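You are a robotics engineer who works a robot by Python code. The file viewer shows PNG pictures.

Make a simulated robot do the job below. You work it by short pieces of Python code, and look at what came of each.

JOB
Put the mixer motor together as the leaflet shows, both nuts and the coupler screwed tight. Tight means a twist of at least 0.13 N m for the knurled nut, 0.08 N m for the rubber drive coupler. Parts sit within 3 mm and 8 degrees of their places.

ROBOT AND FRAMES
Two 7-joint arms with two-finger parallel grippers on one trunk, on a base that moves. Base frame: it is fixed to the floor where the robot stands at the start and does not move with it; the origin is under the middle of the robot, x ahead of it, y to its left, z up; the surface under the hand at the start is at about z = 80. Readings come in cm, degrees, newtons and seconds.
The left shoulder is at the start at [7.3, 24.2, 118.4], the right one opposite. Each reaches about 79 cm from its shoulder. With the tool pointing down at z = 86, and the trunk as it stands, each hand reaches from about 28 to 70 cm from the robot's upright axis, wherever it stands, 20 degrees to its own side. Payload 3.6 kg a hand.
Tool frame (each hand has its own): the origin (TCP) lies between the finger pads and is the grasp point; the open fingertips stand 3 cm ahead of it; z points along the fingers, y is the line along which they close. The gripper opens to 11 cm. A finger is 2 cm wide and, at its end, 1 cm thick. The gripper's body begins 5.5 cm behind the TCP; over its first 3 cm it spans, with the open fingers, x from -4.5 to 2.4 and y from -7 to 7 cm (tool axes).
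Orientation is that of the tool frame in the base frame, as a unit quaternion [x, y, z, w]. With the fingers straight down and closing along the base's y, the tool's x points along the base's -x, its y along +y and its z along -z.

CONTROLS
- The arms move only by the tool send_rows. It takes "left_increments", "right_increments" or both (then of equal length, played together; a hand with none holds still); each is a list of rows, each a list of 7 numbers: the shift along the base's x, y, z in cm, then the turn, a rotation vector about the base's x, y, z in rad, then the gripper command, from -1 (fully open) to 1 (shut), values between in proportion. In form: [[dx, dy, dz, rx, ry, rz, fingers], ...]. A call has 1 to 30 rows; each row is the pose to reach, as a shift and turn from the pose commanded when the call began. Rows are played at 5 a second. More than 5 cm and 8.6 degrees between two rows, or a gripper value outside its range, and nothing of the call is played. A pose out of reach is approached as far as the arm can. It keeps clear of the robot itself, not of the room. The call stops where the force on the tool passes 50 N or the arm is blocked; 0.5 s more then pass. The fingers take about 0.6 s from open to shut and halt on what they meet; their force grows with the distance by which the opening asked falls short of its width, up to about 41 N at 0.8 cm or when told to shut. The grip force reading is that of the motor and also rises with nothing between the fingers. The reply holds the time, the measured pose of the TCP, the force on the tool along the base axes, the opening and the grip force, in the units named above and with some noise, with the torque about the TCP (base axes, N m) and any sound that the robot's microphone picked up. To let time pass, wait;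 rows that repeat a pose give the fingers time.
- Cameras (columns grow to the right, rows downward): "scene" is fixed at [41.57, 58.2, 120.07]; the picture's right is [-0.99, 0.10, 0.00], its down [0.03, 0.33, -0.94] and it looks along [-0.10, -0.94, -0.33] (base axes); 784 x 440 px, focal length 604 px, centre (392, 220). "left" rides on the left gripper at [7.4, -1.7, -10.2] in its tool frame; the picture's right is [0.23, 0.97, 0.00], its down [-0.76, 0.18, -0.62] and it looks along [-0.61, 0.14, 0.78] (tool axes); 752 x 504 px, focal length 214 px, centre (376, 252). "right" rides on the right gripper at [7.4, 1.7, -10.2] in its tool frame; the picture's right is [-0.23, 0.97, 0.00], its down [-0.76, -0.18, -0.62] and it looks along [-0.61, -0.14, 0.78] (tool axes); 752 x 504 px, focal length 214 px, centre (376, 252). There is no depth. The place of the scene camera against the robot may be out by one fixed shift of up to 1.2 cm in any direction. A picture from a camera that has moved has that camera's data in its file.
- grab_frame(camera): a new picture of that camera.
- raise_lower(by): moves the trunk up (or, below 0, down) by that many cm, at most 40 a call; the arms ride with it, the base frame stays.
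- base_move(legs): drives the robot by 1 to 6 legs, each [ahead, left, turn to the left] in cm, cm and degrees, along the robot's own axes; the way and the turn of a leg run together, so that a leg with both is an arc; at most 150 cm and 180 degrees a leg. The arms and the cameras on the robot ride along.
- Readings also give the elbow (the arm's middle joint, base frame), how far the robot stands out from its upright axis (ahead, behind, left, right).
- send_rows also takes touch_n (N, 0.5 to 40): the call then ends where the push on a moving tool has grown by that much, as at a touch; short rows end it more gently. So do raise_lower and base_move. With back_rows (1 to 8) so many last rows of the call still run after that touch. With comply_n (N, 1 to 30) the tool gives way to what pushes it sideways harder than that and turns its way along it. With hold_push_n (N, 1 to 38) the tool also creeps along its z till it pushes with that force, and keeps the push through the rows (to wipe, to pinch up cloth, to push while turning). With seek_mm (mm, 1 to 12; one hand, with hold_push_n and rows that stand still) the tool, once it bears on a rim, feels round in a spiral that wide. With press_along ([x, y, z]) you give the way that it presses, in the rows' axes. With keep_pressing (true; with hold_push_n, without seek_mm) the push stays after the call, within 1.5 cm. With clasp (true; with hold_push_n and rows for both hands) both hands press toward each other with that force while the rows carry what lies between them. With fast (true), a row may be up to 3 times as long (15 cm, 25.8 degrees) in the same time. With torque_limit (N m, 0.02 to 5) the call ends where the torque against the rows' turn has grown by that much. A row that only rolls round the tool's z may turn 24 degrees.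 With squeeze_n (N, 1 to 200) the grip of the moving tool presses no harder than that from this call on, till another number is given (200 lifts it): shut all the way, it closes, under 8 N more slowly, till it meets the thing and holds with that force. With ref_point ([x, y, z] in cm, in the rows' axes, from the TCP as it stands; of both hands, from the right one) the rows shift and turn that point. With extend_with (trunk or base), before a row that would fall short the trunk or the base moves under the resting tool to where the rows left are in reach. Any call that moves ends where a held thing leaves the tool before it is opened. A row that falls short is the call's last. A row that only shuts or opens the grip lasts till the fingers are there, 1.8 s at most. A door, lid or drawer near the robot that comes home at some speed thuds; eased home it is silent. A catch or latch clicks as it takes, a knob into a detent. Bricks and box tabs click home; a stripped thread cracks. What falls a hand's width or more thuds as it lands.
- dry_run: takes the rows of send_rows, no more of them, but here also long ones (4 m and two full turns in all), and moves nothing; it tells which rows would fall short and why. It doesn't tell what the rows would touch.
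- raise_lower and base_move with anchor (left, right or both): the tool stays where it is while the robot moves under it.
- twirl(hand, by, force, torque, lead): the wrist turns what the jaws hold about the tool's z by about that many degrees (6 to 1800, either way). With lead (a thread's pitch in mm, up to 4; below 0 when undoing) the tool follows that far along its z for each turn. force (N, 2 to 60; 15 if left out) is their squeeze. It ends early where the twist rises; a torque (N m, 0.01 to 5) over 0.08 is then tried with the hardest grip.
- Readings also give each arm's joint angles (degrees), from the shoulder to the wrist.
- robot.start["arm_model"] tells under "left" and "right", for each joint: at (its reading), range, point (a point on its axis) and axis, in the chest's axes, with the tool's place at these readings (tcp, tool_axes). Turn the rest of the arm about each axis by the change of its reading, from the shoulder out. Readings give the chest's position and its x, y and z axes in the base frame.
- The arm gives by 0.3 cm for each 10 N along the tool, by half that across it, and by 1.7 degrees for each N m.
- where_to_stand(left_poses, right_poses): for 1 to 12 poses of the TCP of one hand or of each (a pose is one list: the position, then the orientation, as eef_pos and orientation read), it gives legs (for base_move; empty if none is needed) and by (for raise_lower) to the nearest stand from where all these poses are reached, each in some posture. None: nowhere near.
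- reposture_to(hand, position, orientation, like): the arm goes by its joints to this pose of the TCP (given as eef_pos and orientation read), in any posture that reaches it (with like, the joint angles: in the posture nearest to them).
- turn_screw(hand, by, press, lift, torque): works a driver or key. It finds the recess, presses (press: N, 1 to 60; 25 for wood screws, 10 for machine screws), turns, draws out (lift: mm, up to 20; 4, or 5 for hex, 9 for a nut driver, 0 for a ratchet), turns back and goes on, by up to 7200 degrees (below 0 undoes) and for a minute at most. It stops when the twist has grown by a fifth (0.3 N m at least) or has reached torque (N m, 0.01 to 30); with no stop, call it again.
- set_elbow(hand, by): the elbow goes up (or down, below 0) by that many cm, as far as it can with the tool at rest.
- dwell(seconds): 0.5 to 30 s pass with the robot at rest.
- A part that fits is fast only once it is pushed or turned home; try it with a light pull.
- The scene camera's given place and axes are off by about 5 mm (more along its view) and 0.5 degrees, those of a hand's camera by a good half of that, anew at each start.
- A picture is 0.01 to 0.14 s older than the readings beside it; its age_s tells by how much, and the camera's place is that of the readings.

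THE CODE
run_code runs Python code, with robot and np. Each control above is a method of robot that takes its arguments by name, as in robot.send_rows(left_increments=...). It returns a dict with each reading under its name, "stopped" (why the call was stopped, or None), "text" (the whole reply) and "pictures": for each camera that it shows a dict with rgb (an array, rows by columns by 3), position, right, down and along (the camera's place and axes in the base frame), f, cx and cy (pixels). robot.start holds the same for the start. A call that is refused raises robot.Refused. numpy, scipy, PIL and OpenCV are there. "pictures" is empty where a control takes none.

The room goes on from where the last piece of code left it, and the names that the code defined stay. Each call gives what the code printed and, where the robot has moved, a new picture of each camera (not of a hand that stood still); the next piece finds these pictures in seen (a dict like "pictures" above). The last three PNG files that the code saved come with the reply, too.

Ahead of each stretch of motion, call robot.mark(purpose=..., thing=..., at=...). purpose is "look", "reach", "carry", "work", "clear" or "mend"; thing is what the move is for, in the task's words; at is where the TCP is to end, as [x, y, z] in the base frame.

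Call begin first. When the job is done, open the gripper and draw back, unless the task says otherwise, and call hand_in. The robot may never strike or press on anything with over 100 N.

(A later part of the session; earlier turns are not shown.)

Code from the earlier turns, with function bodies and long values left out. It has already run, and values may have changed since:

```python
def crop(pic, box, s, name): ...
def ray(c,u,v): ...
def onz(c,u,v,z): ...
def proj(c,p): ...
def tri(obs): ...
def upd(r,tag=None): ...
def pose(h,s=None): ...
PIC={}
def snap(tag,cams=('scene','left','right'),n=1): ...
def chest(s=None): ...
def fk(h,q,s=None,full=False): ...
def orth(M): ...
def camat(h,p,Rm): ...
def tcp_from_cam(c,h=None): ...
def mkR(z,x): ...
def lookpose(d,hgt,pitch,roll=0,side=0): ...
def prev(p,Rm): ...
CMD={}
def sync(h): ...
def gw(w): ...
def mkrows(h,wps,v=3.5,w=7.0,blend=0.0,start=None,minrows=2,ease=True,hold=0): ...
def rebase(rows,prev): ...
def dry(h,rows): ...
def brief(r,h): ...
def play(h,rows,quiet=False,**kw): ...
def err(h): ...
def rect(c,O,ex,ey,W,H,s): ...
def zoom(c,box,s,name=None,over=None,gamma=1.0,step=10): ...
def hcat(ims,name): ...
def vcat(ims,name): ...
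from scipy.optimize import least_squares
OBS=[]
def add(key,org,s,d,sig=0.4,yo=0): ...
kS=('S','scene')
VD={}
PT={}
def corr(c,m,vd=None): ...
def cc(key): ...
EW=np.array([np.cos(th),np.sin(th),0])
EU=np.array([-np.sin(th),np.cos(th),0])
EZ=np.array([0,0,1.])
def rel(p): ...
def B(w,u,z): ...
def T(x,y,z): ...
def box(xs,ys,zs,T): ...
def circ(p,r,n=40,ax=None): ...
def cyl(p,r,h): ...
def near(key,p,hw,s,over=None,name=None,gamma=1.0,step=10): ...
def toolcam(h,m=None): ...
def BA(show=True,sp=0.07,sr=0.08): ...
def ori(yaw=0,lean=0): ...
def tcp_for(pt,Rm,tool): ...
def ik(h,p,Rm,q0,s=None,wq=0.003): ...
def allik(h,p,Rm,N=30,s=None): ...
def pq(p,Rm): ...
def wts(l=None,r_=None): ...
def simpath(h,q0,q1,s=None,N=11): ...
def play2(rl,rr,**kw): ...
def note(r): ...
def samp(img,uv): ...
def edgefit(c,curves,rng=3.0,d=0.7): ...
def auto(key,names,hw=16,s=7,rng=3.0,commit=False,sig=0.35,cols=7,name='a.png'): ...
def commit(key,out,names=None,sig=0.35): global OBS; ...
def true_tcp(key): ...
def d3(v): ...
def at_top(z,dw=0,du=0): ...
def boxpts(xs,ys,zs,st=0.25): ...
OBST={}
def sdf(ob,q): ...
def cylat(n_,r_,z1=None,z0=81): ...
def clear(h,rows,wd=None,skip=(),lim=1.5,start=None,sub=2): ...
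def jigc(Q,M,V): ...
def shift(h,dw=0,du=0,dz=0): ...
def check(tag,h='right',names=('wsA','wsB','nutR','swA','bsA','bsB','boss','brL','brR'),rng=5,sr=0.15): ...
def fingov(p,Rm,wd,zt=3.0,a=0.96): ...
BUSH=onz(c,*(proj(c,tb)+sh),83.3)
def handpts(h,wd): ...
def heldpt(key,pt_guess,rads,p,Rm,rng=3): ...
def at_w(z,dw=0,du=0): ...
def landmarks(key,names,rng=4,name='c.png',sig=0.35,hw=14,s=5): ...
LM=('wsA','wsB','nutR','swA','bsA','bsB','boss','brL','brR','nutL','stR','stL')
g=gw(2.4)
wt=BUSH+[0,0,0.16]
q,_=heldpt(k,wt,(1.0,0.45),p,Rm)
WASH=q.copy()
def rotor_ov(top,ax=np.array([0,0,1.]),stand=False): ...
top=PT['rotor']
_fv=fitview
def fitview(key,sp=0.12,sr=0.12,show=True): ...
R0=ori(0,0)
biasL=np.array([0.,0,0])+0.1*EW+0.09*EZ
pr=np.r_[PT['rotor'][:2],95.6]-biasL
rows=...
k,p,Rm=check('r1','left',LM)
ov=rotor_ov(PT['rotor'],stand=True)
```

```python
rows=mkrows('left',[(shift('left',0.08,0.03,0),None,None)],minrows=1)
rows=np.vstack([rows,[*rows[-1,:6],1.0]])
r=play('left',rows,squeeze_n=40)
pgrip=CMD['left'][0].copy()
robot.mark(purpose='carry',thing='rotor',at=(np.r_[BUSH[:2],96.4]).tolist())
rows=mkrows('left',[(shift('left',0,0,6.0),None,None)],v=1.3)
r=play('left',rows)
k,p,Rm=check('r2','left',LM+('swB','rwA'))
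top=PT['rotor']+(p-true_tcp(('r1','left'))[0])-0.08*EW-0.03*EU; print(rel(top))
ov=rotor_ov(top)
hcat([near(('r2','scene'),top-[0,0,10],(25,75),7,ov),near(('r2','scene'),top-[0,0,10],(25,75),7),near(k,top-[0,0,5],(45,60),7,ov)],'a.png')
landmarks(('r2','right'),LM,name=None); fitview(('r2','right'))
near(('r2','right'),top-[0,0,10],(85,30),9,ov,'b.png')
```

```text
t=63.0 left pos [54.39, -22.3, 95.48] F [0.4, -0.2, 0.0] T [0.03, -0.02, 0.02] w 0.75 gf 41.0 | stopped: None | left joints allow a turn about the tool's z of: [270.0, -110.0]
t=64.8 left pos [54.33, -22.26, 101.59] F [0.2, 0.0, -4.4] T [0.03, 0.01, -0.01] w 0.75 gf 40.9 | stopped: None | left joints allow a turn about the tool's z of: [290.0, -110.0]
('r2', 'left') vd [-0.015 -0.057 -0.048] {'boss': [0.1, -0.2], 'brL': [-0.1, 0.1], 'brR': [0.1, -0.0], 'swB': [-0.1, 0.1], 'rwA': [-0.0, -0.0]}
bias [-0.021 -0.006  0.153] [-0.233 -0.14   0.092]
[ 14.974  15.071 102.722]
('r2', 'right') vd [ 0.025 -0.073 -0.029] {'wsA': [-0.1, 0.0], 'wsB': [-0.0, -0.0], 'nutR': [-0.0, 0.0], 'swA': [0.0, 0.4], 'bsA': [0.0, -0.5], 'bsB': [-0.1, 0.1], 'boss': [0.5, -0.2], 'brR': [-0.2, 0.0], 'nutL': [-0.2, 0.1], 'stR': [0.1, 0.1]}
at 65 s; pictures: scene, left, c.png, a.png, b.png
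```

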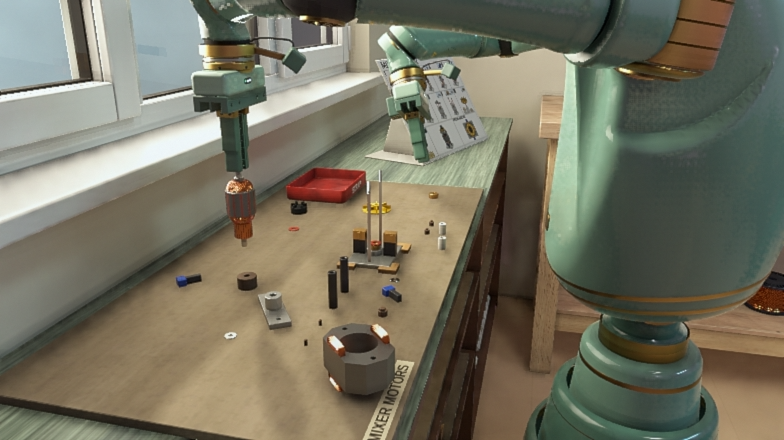

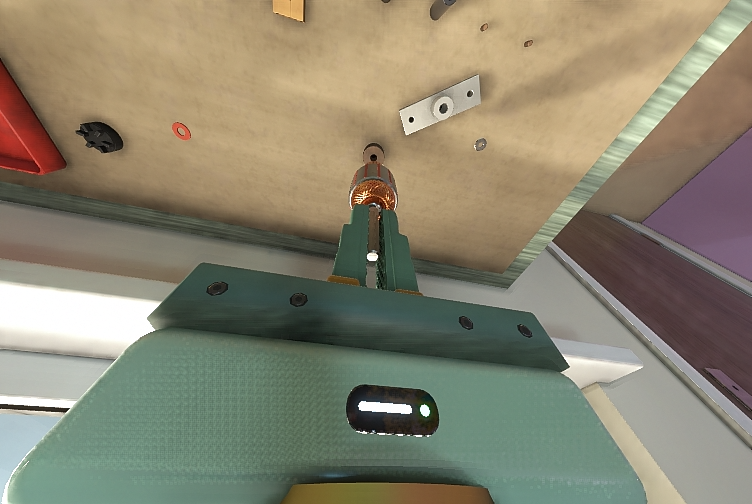

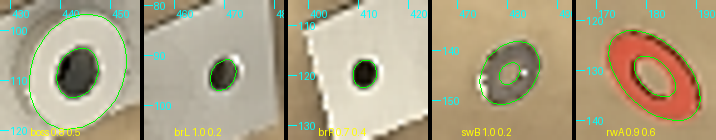

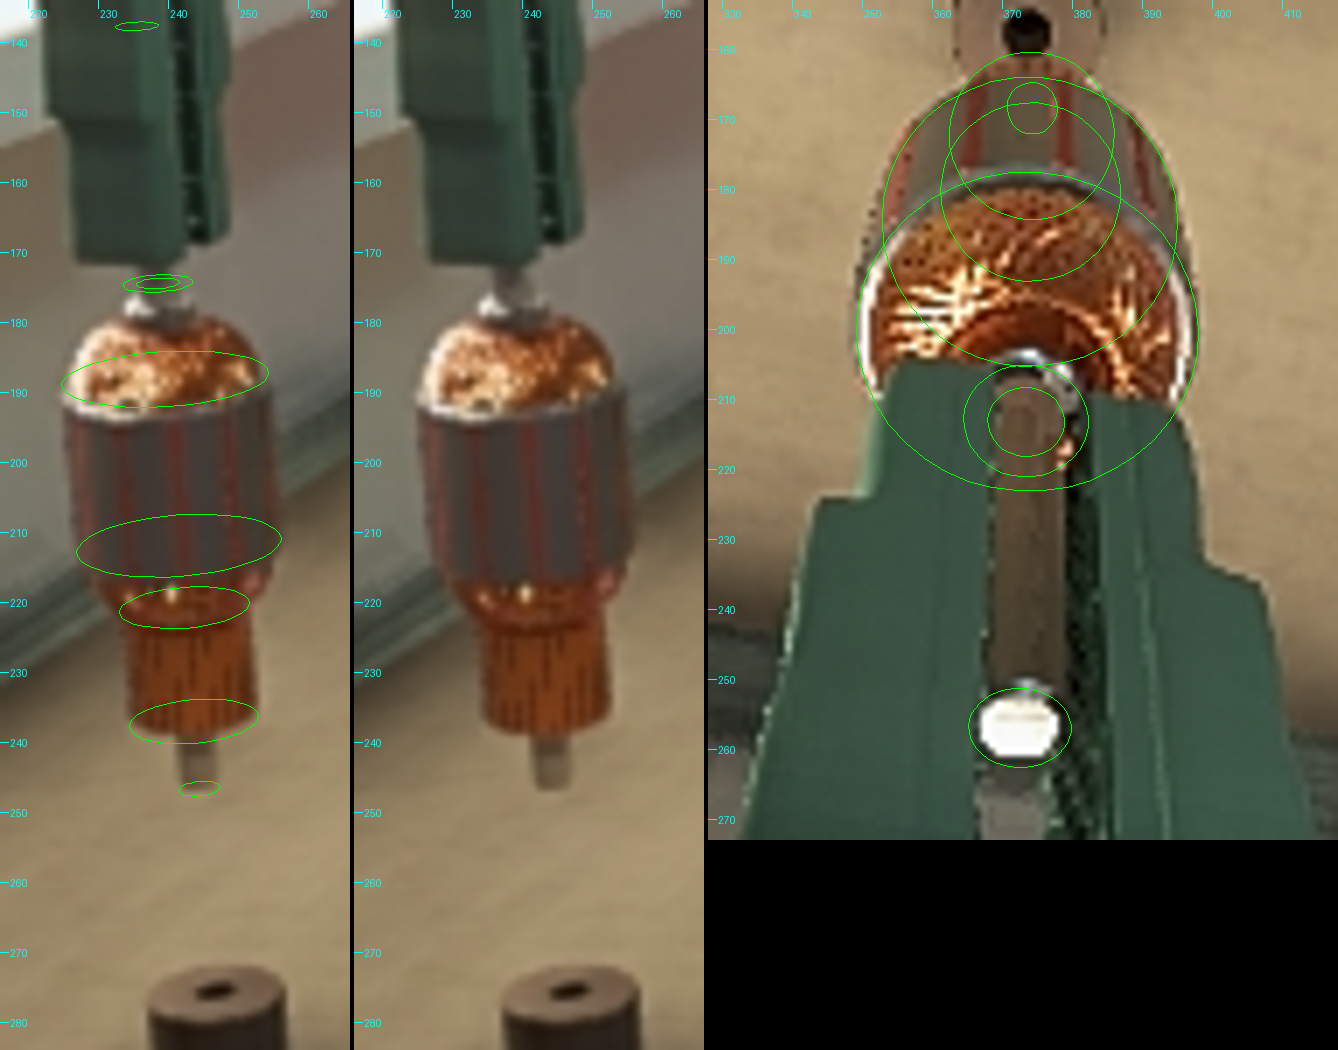

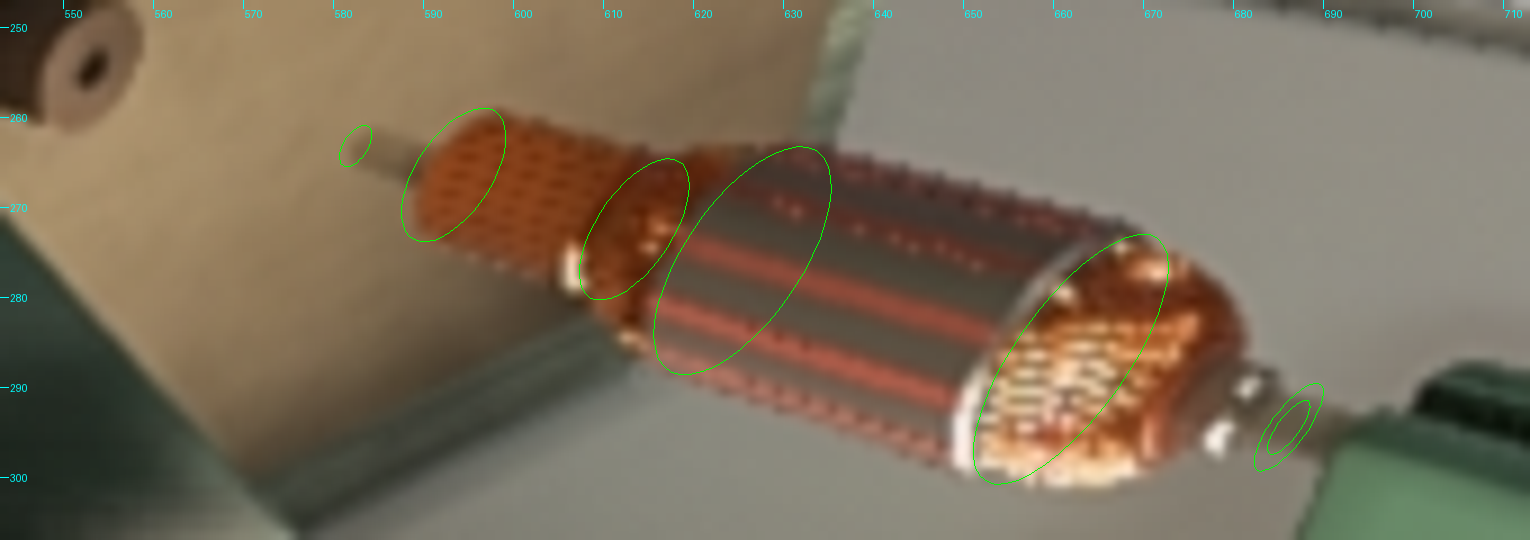

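```python
tip=top-[0,0,15.3]; holdTip=Rm.T@(tip-p); holdTop=Rm.T@(top-[0,0,0.15]-p); print(holdTip)
biasL=p-CMD['left'][0]
for n_ in('rotor','rotorB'): OBST.pop(n_)
OBST['stand']=('cyl',15,15,1.4,81,82.75)
def at_r(w,u,z): return tcp_for(B(w,u,z),R0,holdTip)-biasL
ww=rel(WASH)
rows=mkrows('left',[(at_r(9,3,87.6),None,None),(at_r(5,0.2,87.6),None,None),(at_r(ww[0],ww[1],87.4),None,None),(at_r(ww[0],ww[1],84.35),None,None)],v=2.2,blend=0.6)
print(rel(CMD['left'][0]+biasL+rows[:,:3]+R0@holdTip)); print(clear('left',rows,0.8),dry('left',rows))
r=play('left',rows)
k,p,Rm=check('r3','left',LM+('swB','rwA'))
tip=p+Rm@holdTip; print(d3(tip-WASH),np.degrees(d3(-Rm[:,2])))
def rotor_ov2(tip,ax=np.array([0,0,1.])):
    A=mkR(ax,EW); return [circ(tip+ax*d,r_,ax=A) for r_,d in((0.4,0),(1.25,1.55),(1.95,5.0),(1.95,8.3),(0.65,9.95))]
ov=rotor_ov2(tip,-Rm[:,2])+[(circ(WASH,1.0),(0,0,255)),(circ(WASH,.45),(0,0,255))]
landmarks(('r3','right'),LM,name=None); fitview(('r3','right'))
hcat([near(('r3','scene'),tip+[0,0,3],(22,42),11,ov),near(('r3','scene'),tip+[0,0,3],(22,42),11),near(k,tip+[0,0,3],(45,60),7,ov)],'a.png')
vcat([near(('r3','right'),tip+[0,0,3],(50,20),14,ov),near(('r3','right'),tip+[0,0,3],(50,20),14,gamma=0.7)],'b.png')
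```

```text
[ 0.024  0.081 14.241]
[[14.652 14.542 87.431]
 [13.885 12.976 87.454]
 [12.927 11.019 87.483]
 [11.968  9.062 87.511]
 [11.01   7.104 87.54 ]
 [10.051  5.147 87.569]
 [ 8.99   3.279 87.594]
 [ 7.388  1.872 87.6  ]
 [ 5.586  0.67  87.596]
 [ 3.56   0.118 87.541]
 [ 1.387 -0.006 87.452]
 [ 0.143 -0.077 86.469]
 [ 0.08  -0.08  84.895]
 [ 0.08  -0.08  84.35 ]]
[] every row is in reach
t=68.0 left pos [35.27, -31.92, 98.44] F [0.4, -0.6, -4.8] T [-0.05, -0.01, 0.0] w 0.75 gf 41.1 | stopped: None | left joints allow a turn about the tool's z of: [320.0, -100.0]
('r3', 'left') vd [-0.092 -0.048  0.05 ] {'wsA': [0.0, -0.0], 'wsB': [0.1, 0.2], 'swA': [0.0, -0.9], 'bsA': [-0.1, 0.1], 'bsB': [-0.0, 0.1], 'boss': [0.2, -0.0], 'brL': [-0.3, 0.1], 'brR': [-0.0, 0.1], 'nutL': [-0.1, 0.0], 'stR': [0.3, -0.2], 'stL': [0.1, -0.1], 'swB': [-0.5, 0.2]}
bias [ 0.122 -0.009  0.095] [-0.166 -0.054  0.11 ]
[ 0.156 -0.044  0.831] [-0.054  0.166 57.296]
('r3', 'right') vd [ 0.047 -0.074 -0.022] {'wsA': [-0.1, -0.0], 'wsB': [0.1, 0.0], 'nutR': [0.0, 0.0], 'swA': [-0.0, 0.4], 'bsA': [0.0, -0.9], 'bsB': [-0.0, 0.1], 'brR': [-0.1, 0.1], 'nutL': [0.0, -0.2], 'stR': [0.1, 0.1]}
at 68 s; pictures: scene, left, c.png, a.png, b.png
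```

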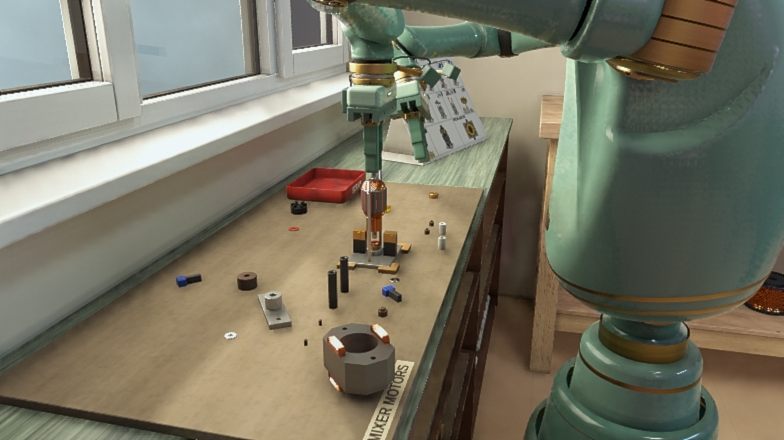

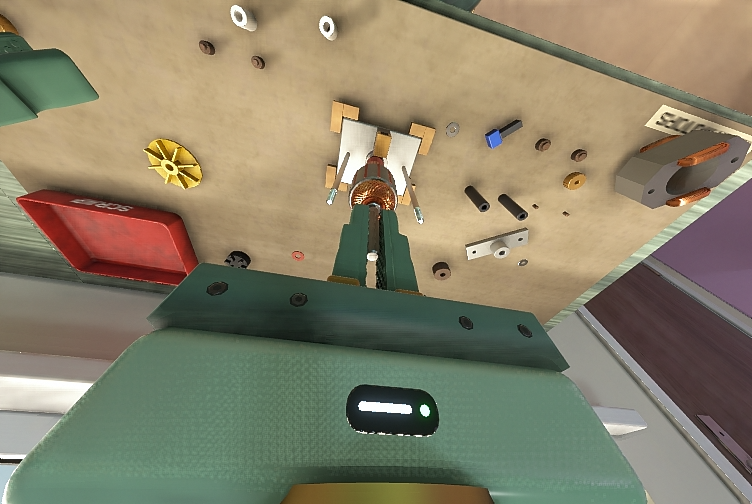

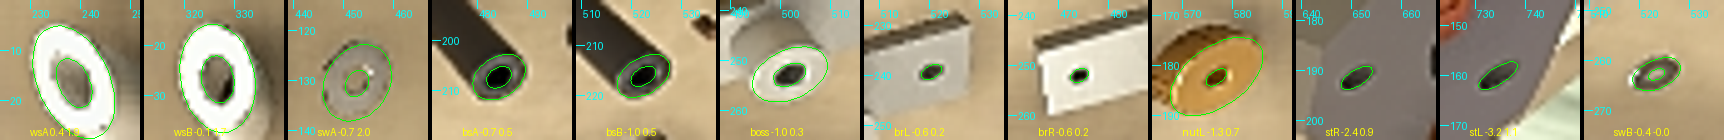

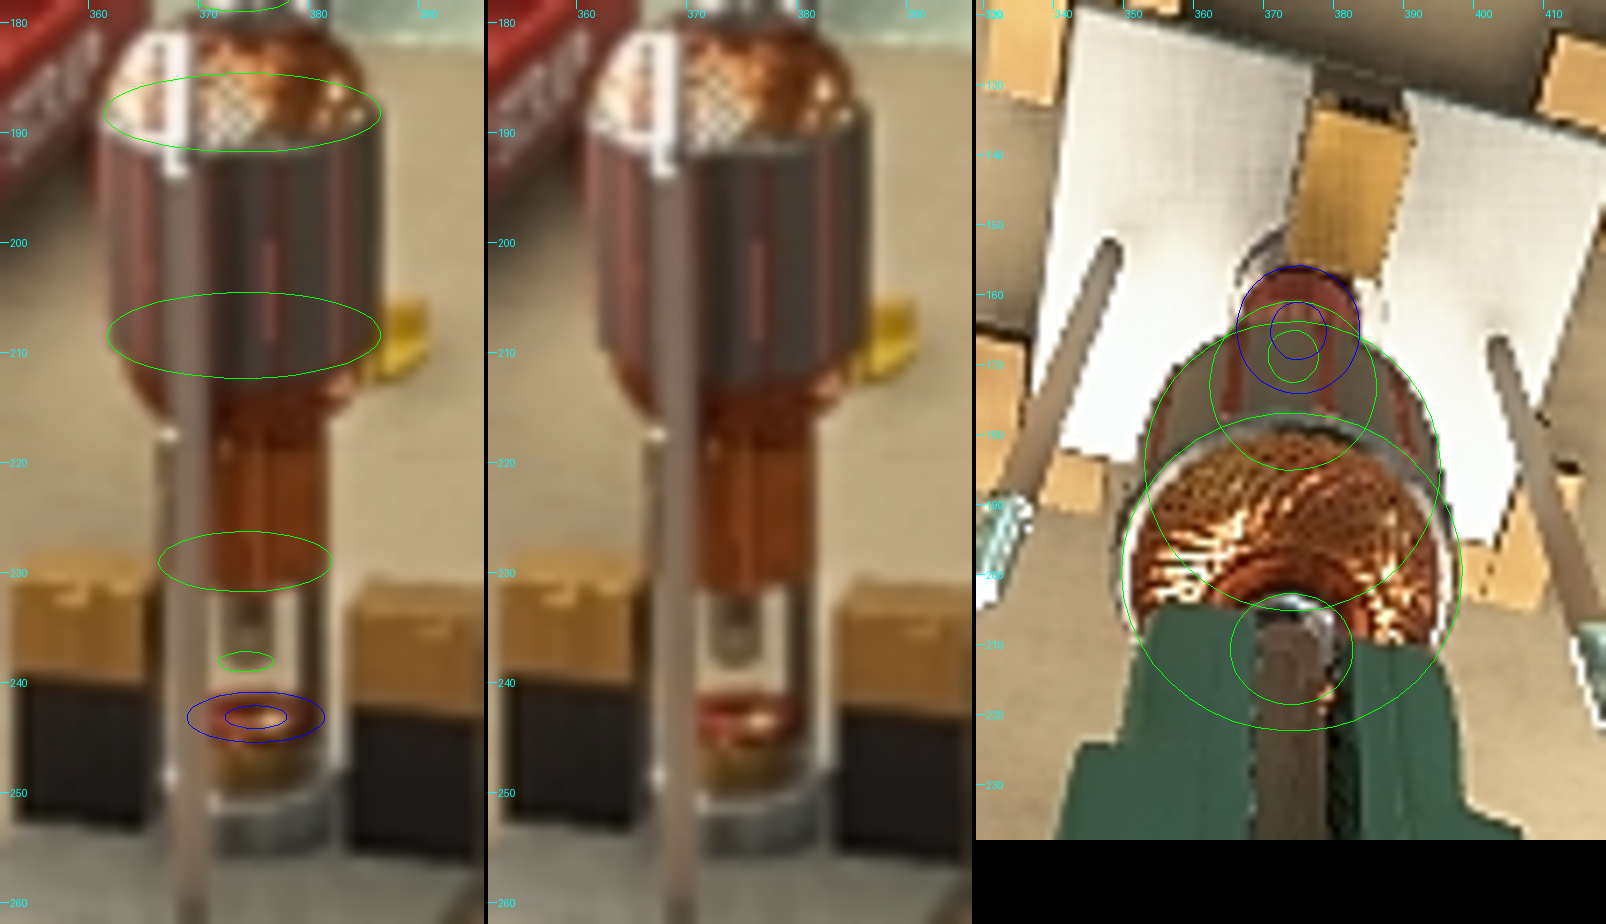

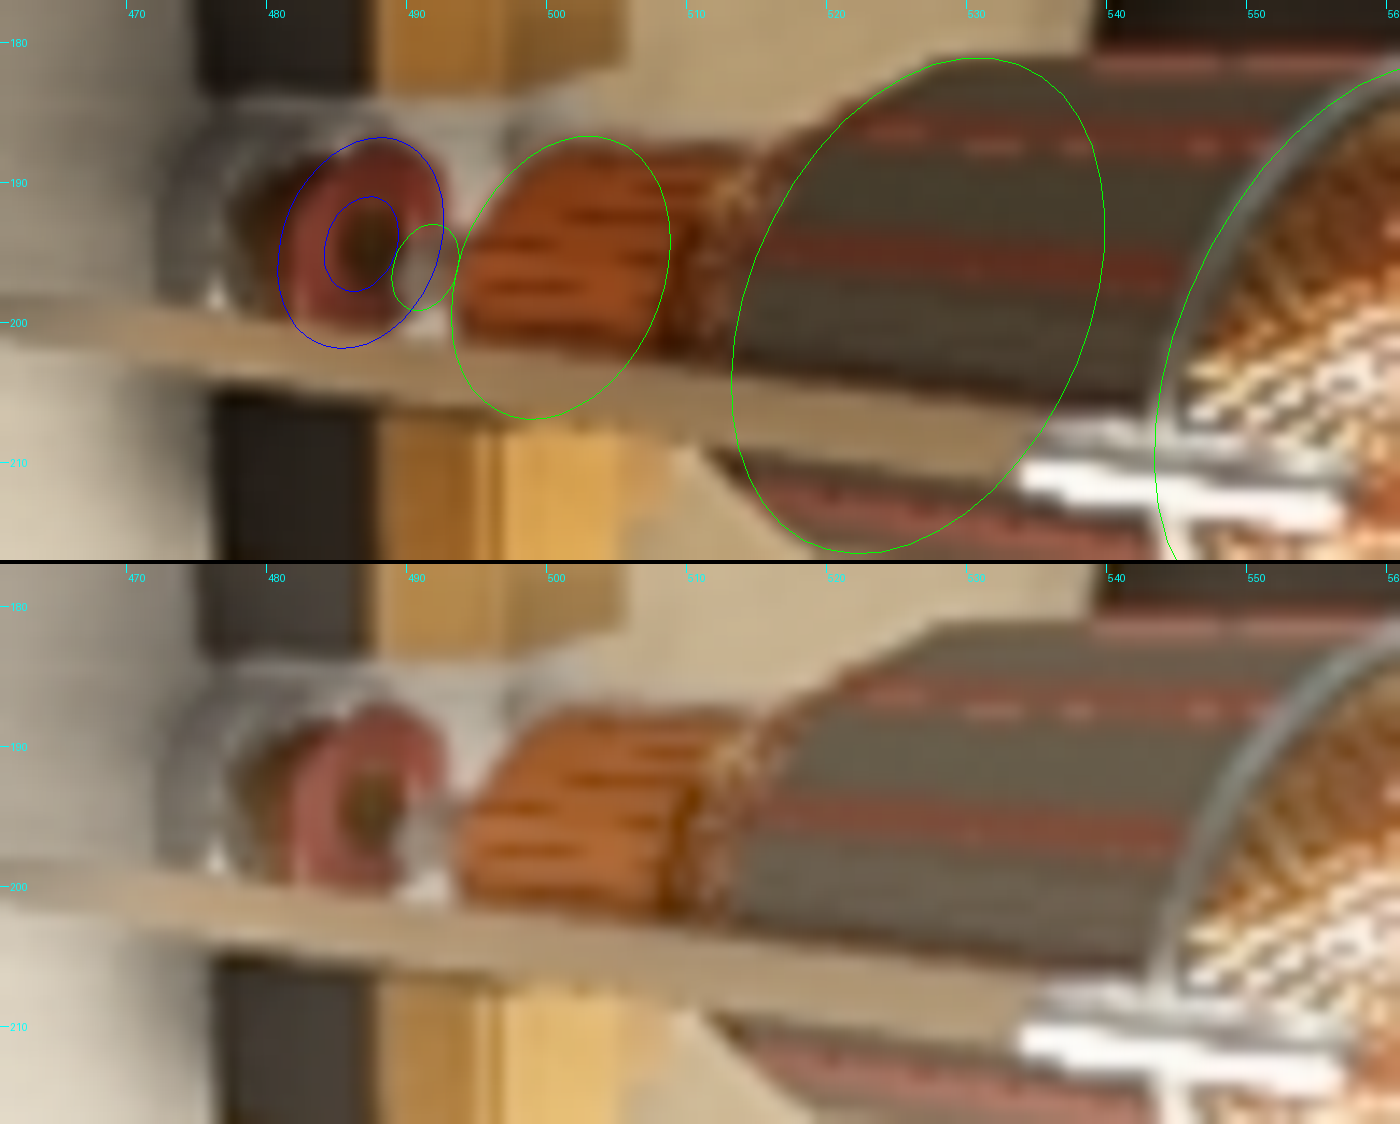

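```python
rows=mkrows('left',[(shift('left',-0.135,0.075,-0.3),None,None),(shift('left',-0.135,0.075,-0.85),None,None),(shift('left',-0.115,0.13,-1.05),None,None),(shift('left',-0.115,0.13,-2.3),None,None)],v=0.15,ease=False)
pb=CMD['left'][0].copy()
r=play('left',rows,touch_n=2.5); print(d3(CMD['left'][0]-pb))
k,p,Rm=check('r4','left',LM+('swB','rwA'))
tip=p+Rm@holdTip; print(rel(tip),rel(WASH),rel(BUSH))
ov=rotor_ov2(tip,-Rm[:,2])+[(circ(WASH,1.0),(0,0,255)),(circ(WASH,.45),(0,0,255))]
VD['r4','right']=VD['r3','right']; PIC['r4','right'].update({a:PIC['r3','right'][a] for a in('position','right','down','along')})
hcat([near(('r4','scene'),WASH+[0,0,1],(18,20),16,ov),near(('r4','scene'),WASH+[0,0,1],(18,20),16)],'a.png')
vcat([near(('r4','right'),WASH+[0,0,2],(40,18),14,ov),near(('r4','right'),WASH+[0,0,2],(40,18),14,gamma=0.7)],'b.png')
```

```text
t=71.9 left pos [35.27, -31.59, 96.25] F [0.5, 1.1, -4.5] T [0.09, -0.03, 0.02] w 0.75 gf 41.0 | stopped: stopped in row 16 (left hand): the force on the tool changed by as much as was asked; the commanded pose now lies on the row's line, as far along as the tool got | left joints allow a turn about the tool's z of: [320.0, -100.0] / stopped in row 16 (left hand): the force on the tool changed by as much as was asked; the commanded pose now lies on the row's line, as far along as the tool got
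[ 0.04   0.201 -2.061]
('r4', 'left') vd [-0.084 -0.113 -0.059] {'wsB': [0.1, 0.1], 'swA': [-0.0, -0.9], 'bsA': [-0.2, 0.1], 'bsB': [-0.1, 0.1], 'boss': [-0.0, -0.2], 'brL': [0.0, 0.1], 'brR': [-0.1, -0.0], 'nutL': [-0.1, 0.0], 'stR': [0.2, -0.0], 'swB': [-0.0, 0.1]}
bias [-0.1   -0.092 -0.066] [0.073 0.075 0.068]
[ 0.059  0.033 82.07 ] [ 0.08 -0.08 83.46] [ 0.124  0.02  83.3  ]
at 72 s; pictures: scene, left, c.png, a.png, b.png
```

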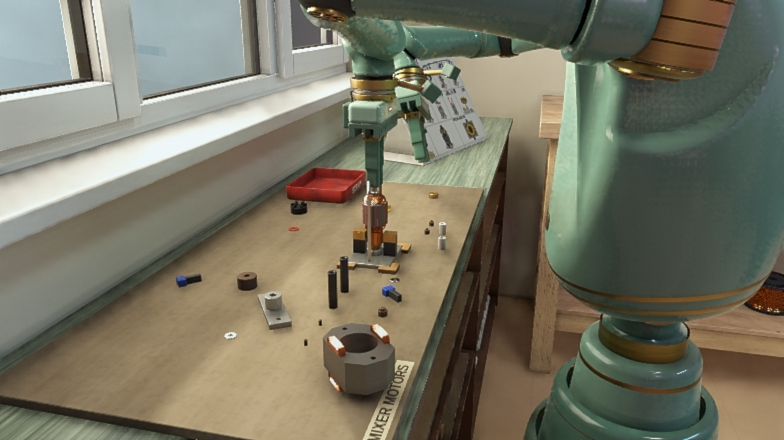

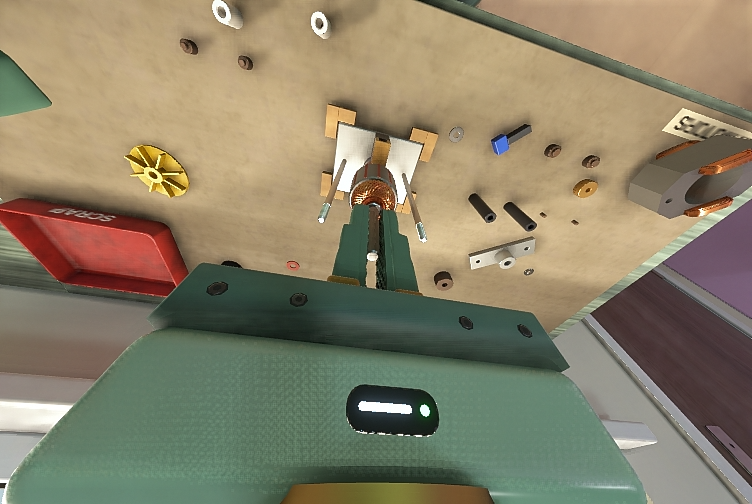

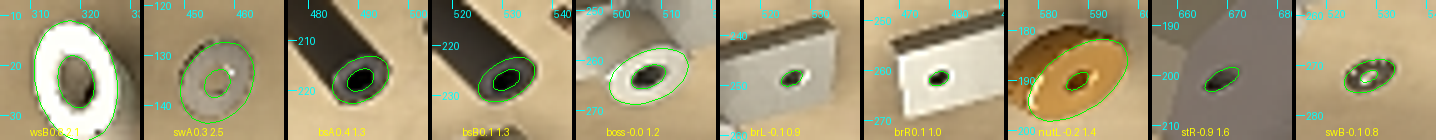

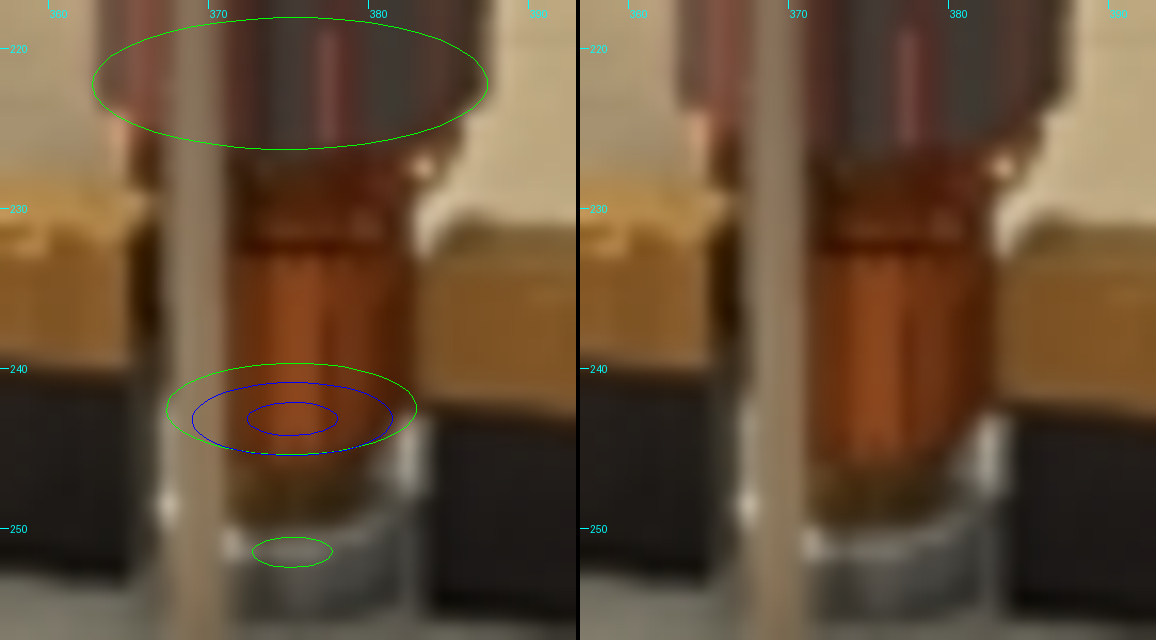

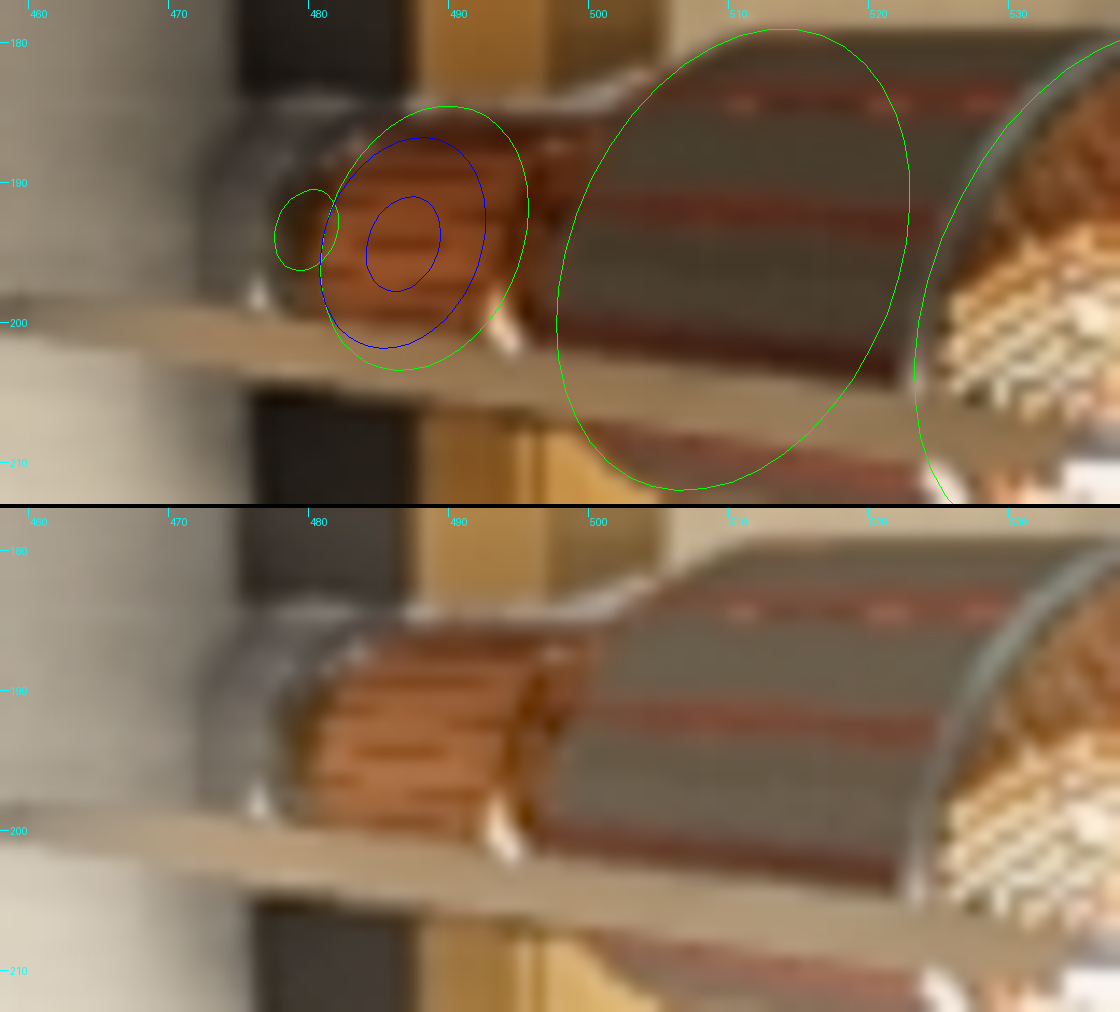

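```python
bn=onz(cc(('b6','right')),553,95,81.7); print(rel(bn))
bfar=onz(cc(kS),188,280,81.7); print(rel(bfar))
ks=[('b6','right'),('w6','left'),('w1','left'),('r4','left')]
vcat([hcat([near(k,bn,hw,int(800/2/hw)) for k,hw in zip(ks[:2],(44,33))],None),hcat([near(k,bn,hw,int(800/2/hw)) for k,hw in zip(ks[2:],(28,25))],None)],'a.png')
hcat([near(kS,bn,16,18,gamma=0.7),near(kS,bfar,16,18,gamma=0.7),near(('b1','right'),bfar,16,18,gamma=0.7)],'b.png')
hcat([near(('r3','left'),B(-3.5,0,85),14,18,gamma=0.6),near(('base','left'),B(-3.5,0,85),10,24,gamma=0.6),near(('w7','left'),B(1.5,0,85),14,18,gamma=0.6)],'c.png')
```

```text
[-5.815 12.843 81.7  ]
[23.736 16.278 81.7  ]
at 72 s; pictures: a.png, b.png, c.png
```

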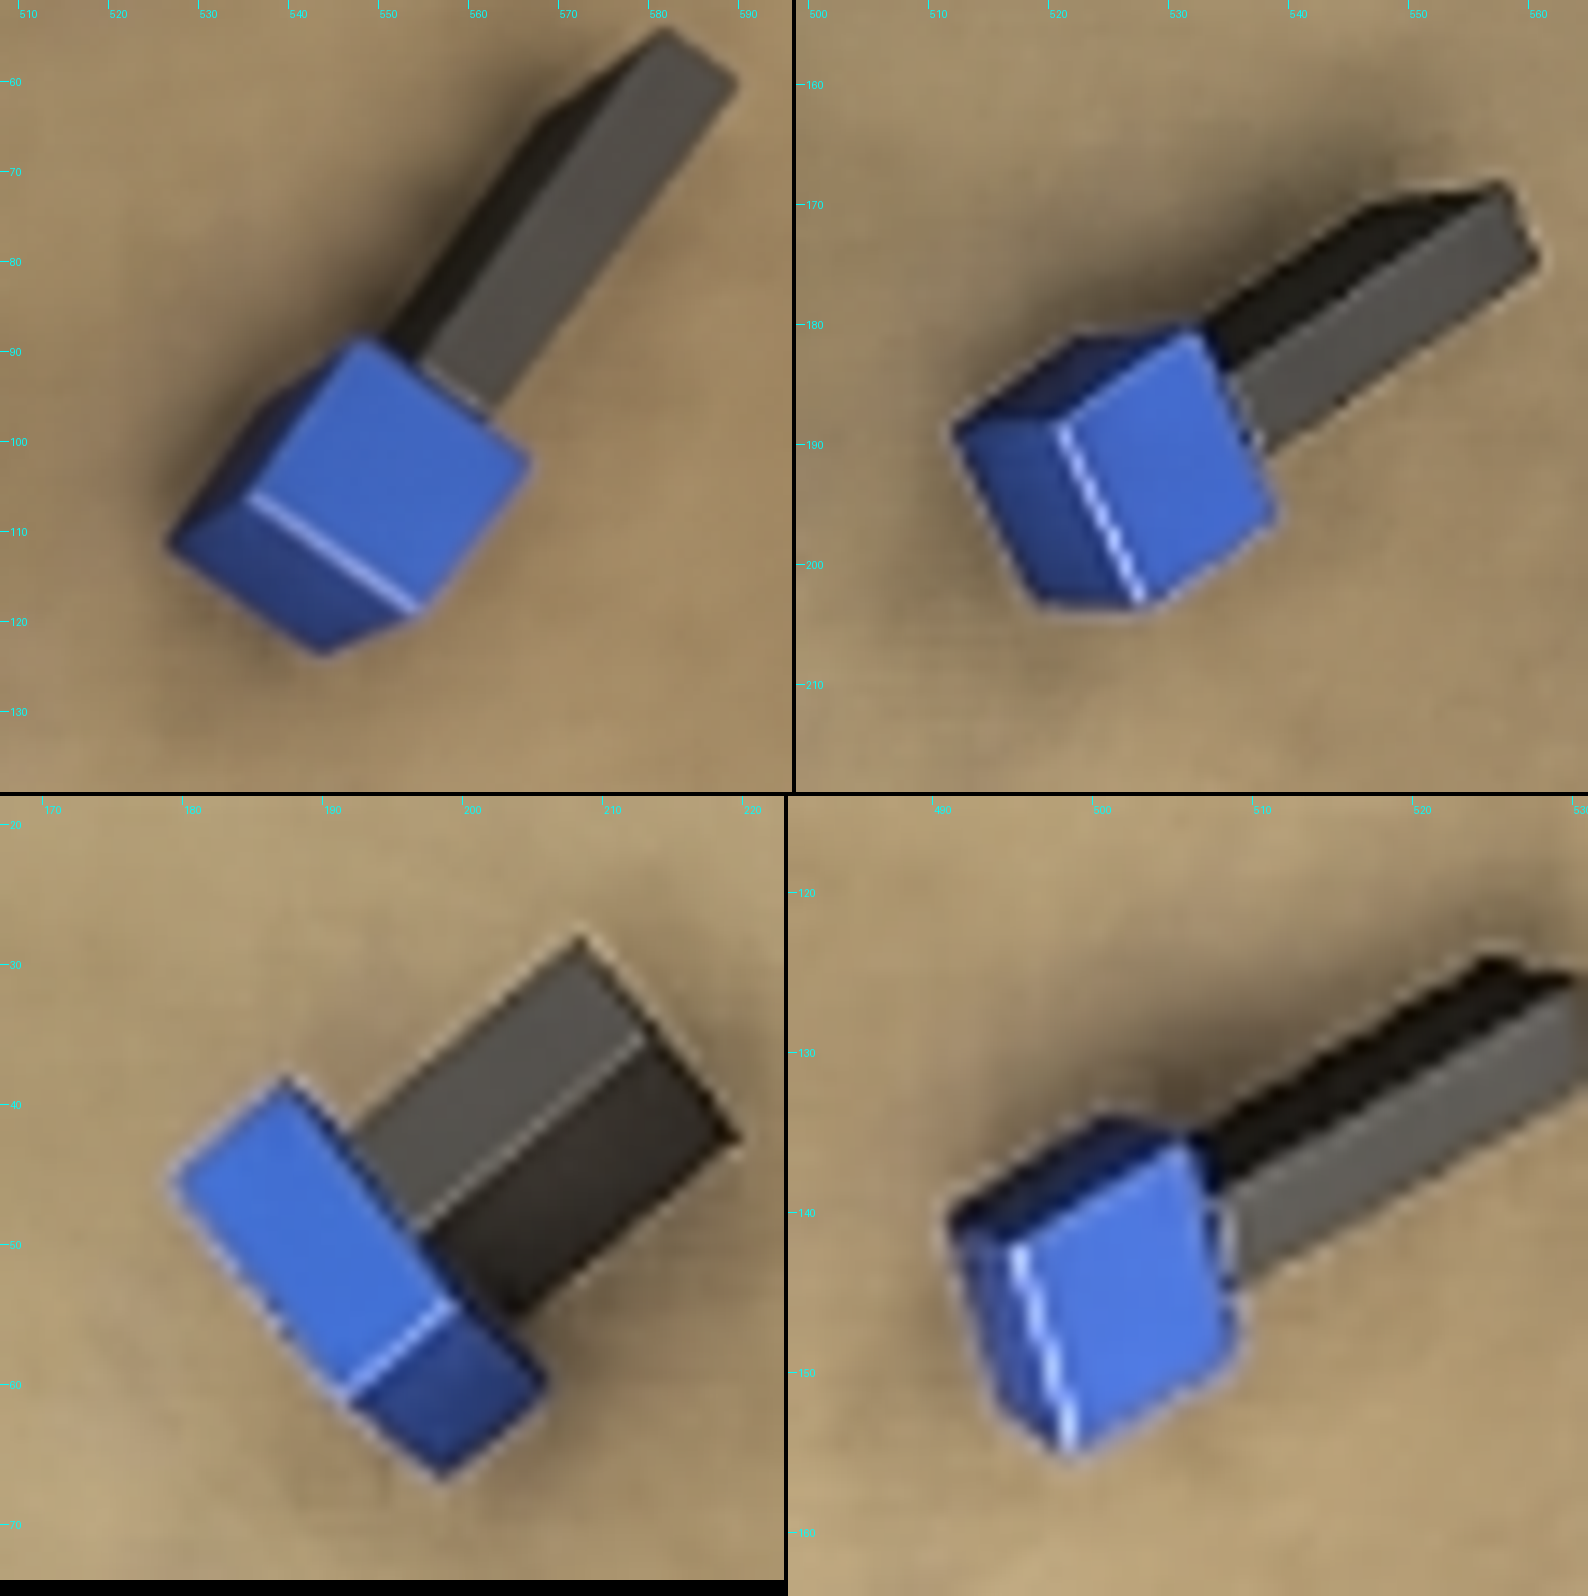

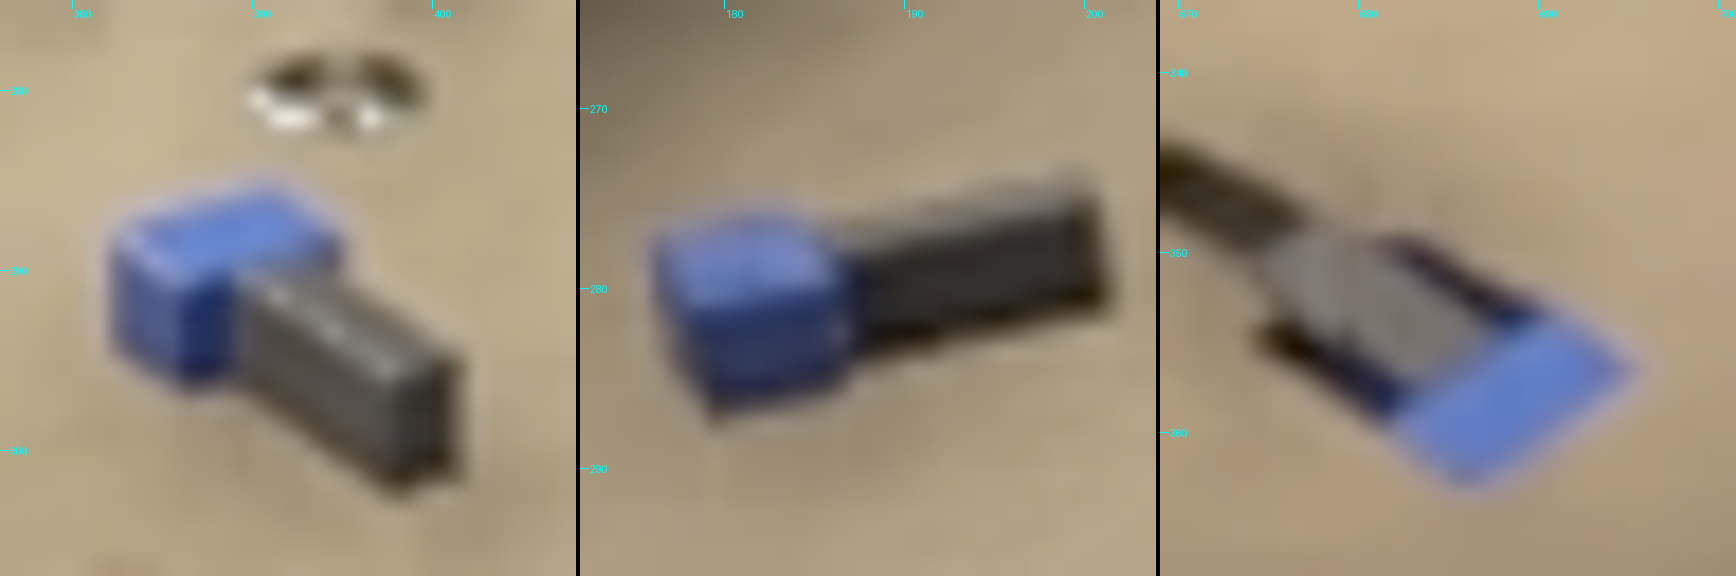

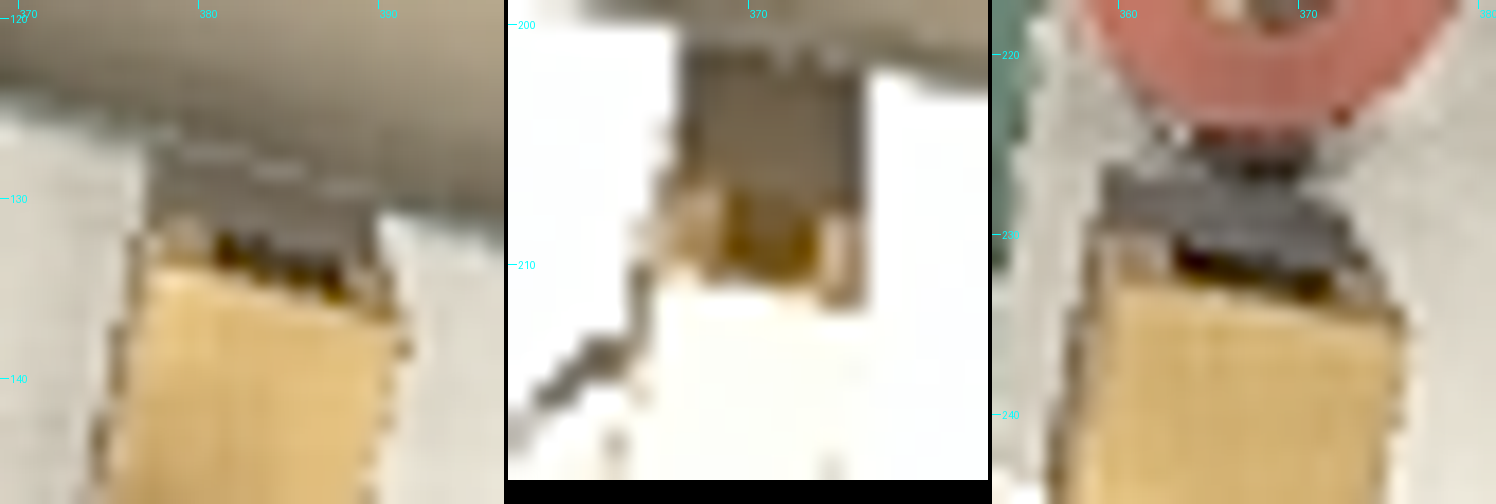

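```python
def bframe(yaw,pitch):
    a=np.cos(pitch)*(np.cos(yaw)*EW+np.sin(yaw)*EU)-np.sin(pitch)*EZ; b=np.cross(EZ,a); b/=np.linalg.norm(b); return np.array([a,b,np.cross(a,b)]).T
def bpt(code,D):
    Lc,Wc,Hc,Lb,Wb,Hb=D; part,fr,lr,tb=code
    s1=1 if lr=='L' else -1; s2=1 if tb=='t' else -1
    if part=='c': return np.array([0 if fr=='F' else -Lc,s1*Wc/2,s2*Hc/2])
    return np.array([Lb if fr=='F' else 0,s1*Wb/2,s2*Hb/2])
def pk(key,org,s,off,d): return [(key,c_,org[0]+(x-off[0])/s,org[1]+(y-off[1])/s) for c_,(x,y) in d.items()]
BO=pk(('b6','right'),(508,51),9,(0,0),dict(cFLt=(363,335),cFRt=(531,458),cRRt=(420,612),cRLt=(248,492),cRLb=(165,543),cRRb=(324,658),bFLt=(665,27),bFRt=(739,81),bFLb=(545,120)))
BO+=pk(('w6','left'),(499,153),12,(796,0),dict(cFLt=(1195,325),cFRt=(1279,517),cRRt=(1143,608),cRLt=(1062,424),cRLb=(950,430),cRRb=(1038,604),cFLb=(1078,338),bFLt=(1505,180),bFRt=(1541,261),bFLb=(1378,203)))
BO+=pk(('w1','left'),(167,18),14,(0,796),dict(cFLt=(287,1074),cFRt=(452,1300),cRRt=(343,1396),cRLt=(170,1182),cFRb=(549,1384),cRRb=(444,1480),bFLt=(582,935),bFRt=(648,1037),bFRb=(742,1138)))
def f(x):
    A=bframe(x[3],x[4]); return np.concatenate([proj(cc(k),x[:3]+A@bpt(c_,x[5:]))-[u,v] for k,c_,u,v in BO])
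s=least_squares(f,np.r_[bn,np.radians(135),0,1.2,1.5,1.2,2.3,0.7,1.0]); print(rel(s.x[:3]),np.degrees(s.x[3:5]),s.x[5:],np.sqrt(np.mean(s.fun**2)))
BN=s.x[:5].copy(); BD=s.x[5:].copy()
def brush_ov(pos,A,D=None):
    Lc,Wc,Hc,Lb,Wb,Hb=BD if D is None else D; T=lambda x,y,z:pos+A@np.array([x,y,z])
    return box((-Lc,0),(-Wc/2,Wc/2),(-Hc/2,Hc/2),T)+box((0,Lb),(-Wb/2,Wb/2),(-Hb/2,Hb/2),T)
FO=pk(kS,(172,264),18,(580,0),dict(cRRt=(650,238),cFRt=(800,212),cRLt=(700,300),cRLb=(712,425),cFLb=(852,385),bFLt=(1098,195),bFLb=(1113,315),bFRt=(1082,168)))
FO+=pk(('b1','right'),(669,336),18,(1160,0),dict(cFRt=(1555,308),cRRt=(1635,368),cRLt=(1468,490),cFLt=(1390,432),cFLb=(1252,340)))
def f(x,O=FO):
    A=bframe(x[2],BN[4]); return np.concatenate([proj(cc(k),np.r_[x[:2],BN[2]]+A@bpt(c_,BD))-[u,v] for k,c_,u,v in O])
best=None
for swap in (0,1,2,3):
    O=[(k,(c_[:2]+{'L':'R','R':'L'}[c_[2]]+c_[3]) if (swap&1 and k==kS) or (swap&2 and k!=kS) else c_,u,v) for k,c_,u,v in FO]
    s=least_squares(f,np.r_[bfar[:2],np.radians(200)],args=(O,),loss='soft_l1'); print(swap,rel(np.r_[s.x[:2],0]),np.degrees(s.x[2]),s.cost)
    if best is None or s.cost<best.cost: best=s
BF=np.r_[best.x[:2],BN[2],best.x[2],BN[4]]
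ov=brush_ov(BF[:3],bframe(*BF[3:]))
hcat([near(kS,bfar,16,16,ov),near(('b1','right'),bfar,16,16,ov),near(('r1','left'),bfar,16,16,ov)],'a.png')
```

```text
[-5.642 12.873 81.571] [136.678   0.5  ] [1.084 1.513 1.019 2.259 0.63  1.032] 0.19909952805153883
0 [24.169 16.2    0.   ] 212.0802493917406 26.643573507123104
1 [24.208 16.152  0.   ] 223.85804549282733 4.66965432749994
2 [24.593 15.628  0.   ] 196.36981372050784 83.13393119177273
3 [24.281 16.154  0.   ] 226.35505318555724 69.48614872408584
at 72 s; pictures: a.png
```

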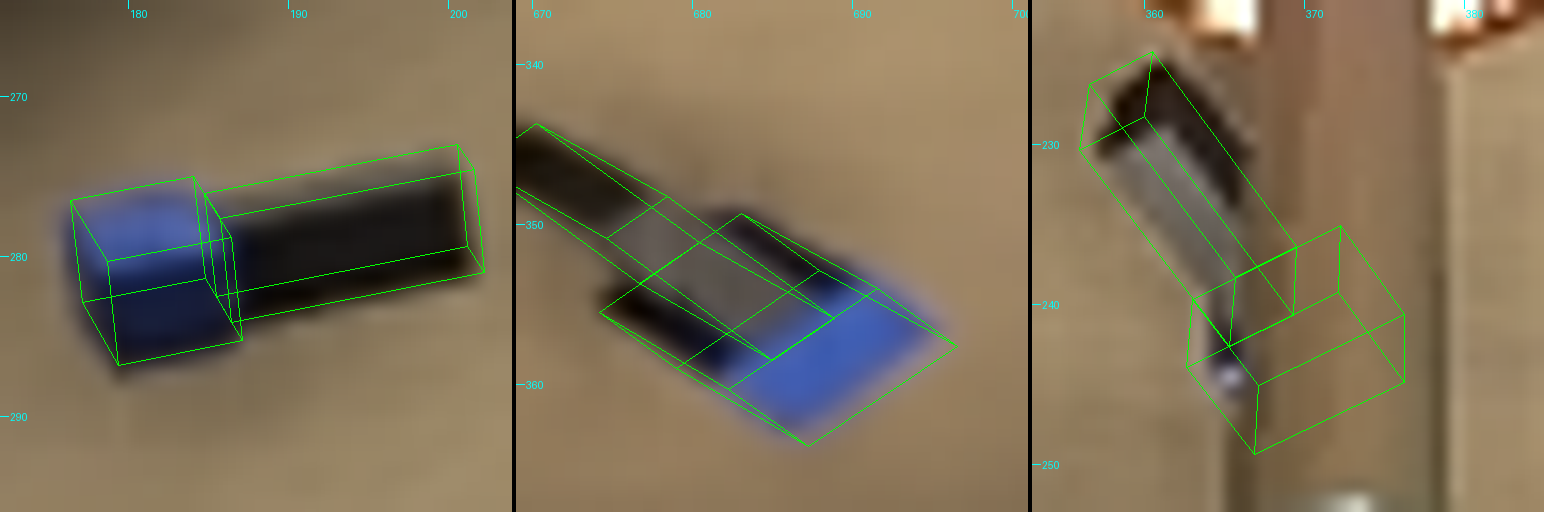

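```python
def lineplane(key,u,v):
    o,d=ray(cc(key),u,v); return np.array([rel(o)[0],o[2]]),np.array([d@EW,d[2]])
def wz(obs):
    A=np.zeros((2,2));b=np.zeros(2)
    for k_,u,v in obs:
        o,d=lineplane(k_,u,v); d/=np.linalg.norm(d); M=np.eye(2)-np.outer(d,d);A+=M;b+=M@o
    return np.linalg.solve(A,b)
def wl(w,z): return np.array([B(w,u,z) for u in np.linspace(-70,45,30)])
zoom(cc(kS),(0,60,400,420),3,'a.png',step=20)
zoom(cc(('r2','left')),(0,120,300,420),3.5,'b.png',step=20)
zoom(cc(('b1','right')),(560,300,752,504),4.5,'c.png',step=20)
```

```text
at 72 s; pictures: a.png, b.png, c.png
```

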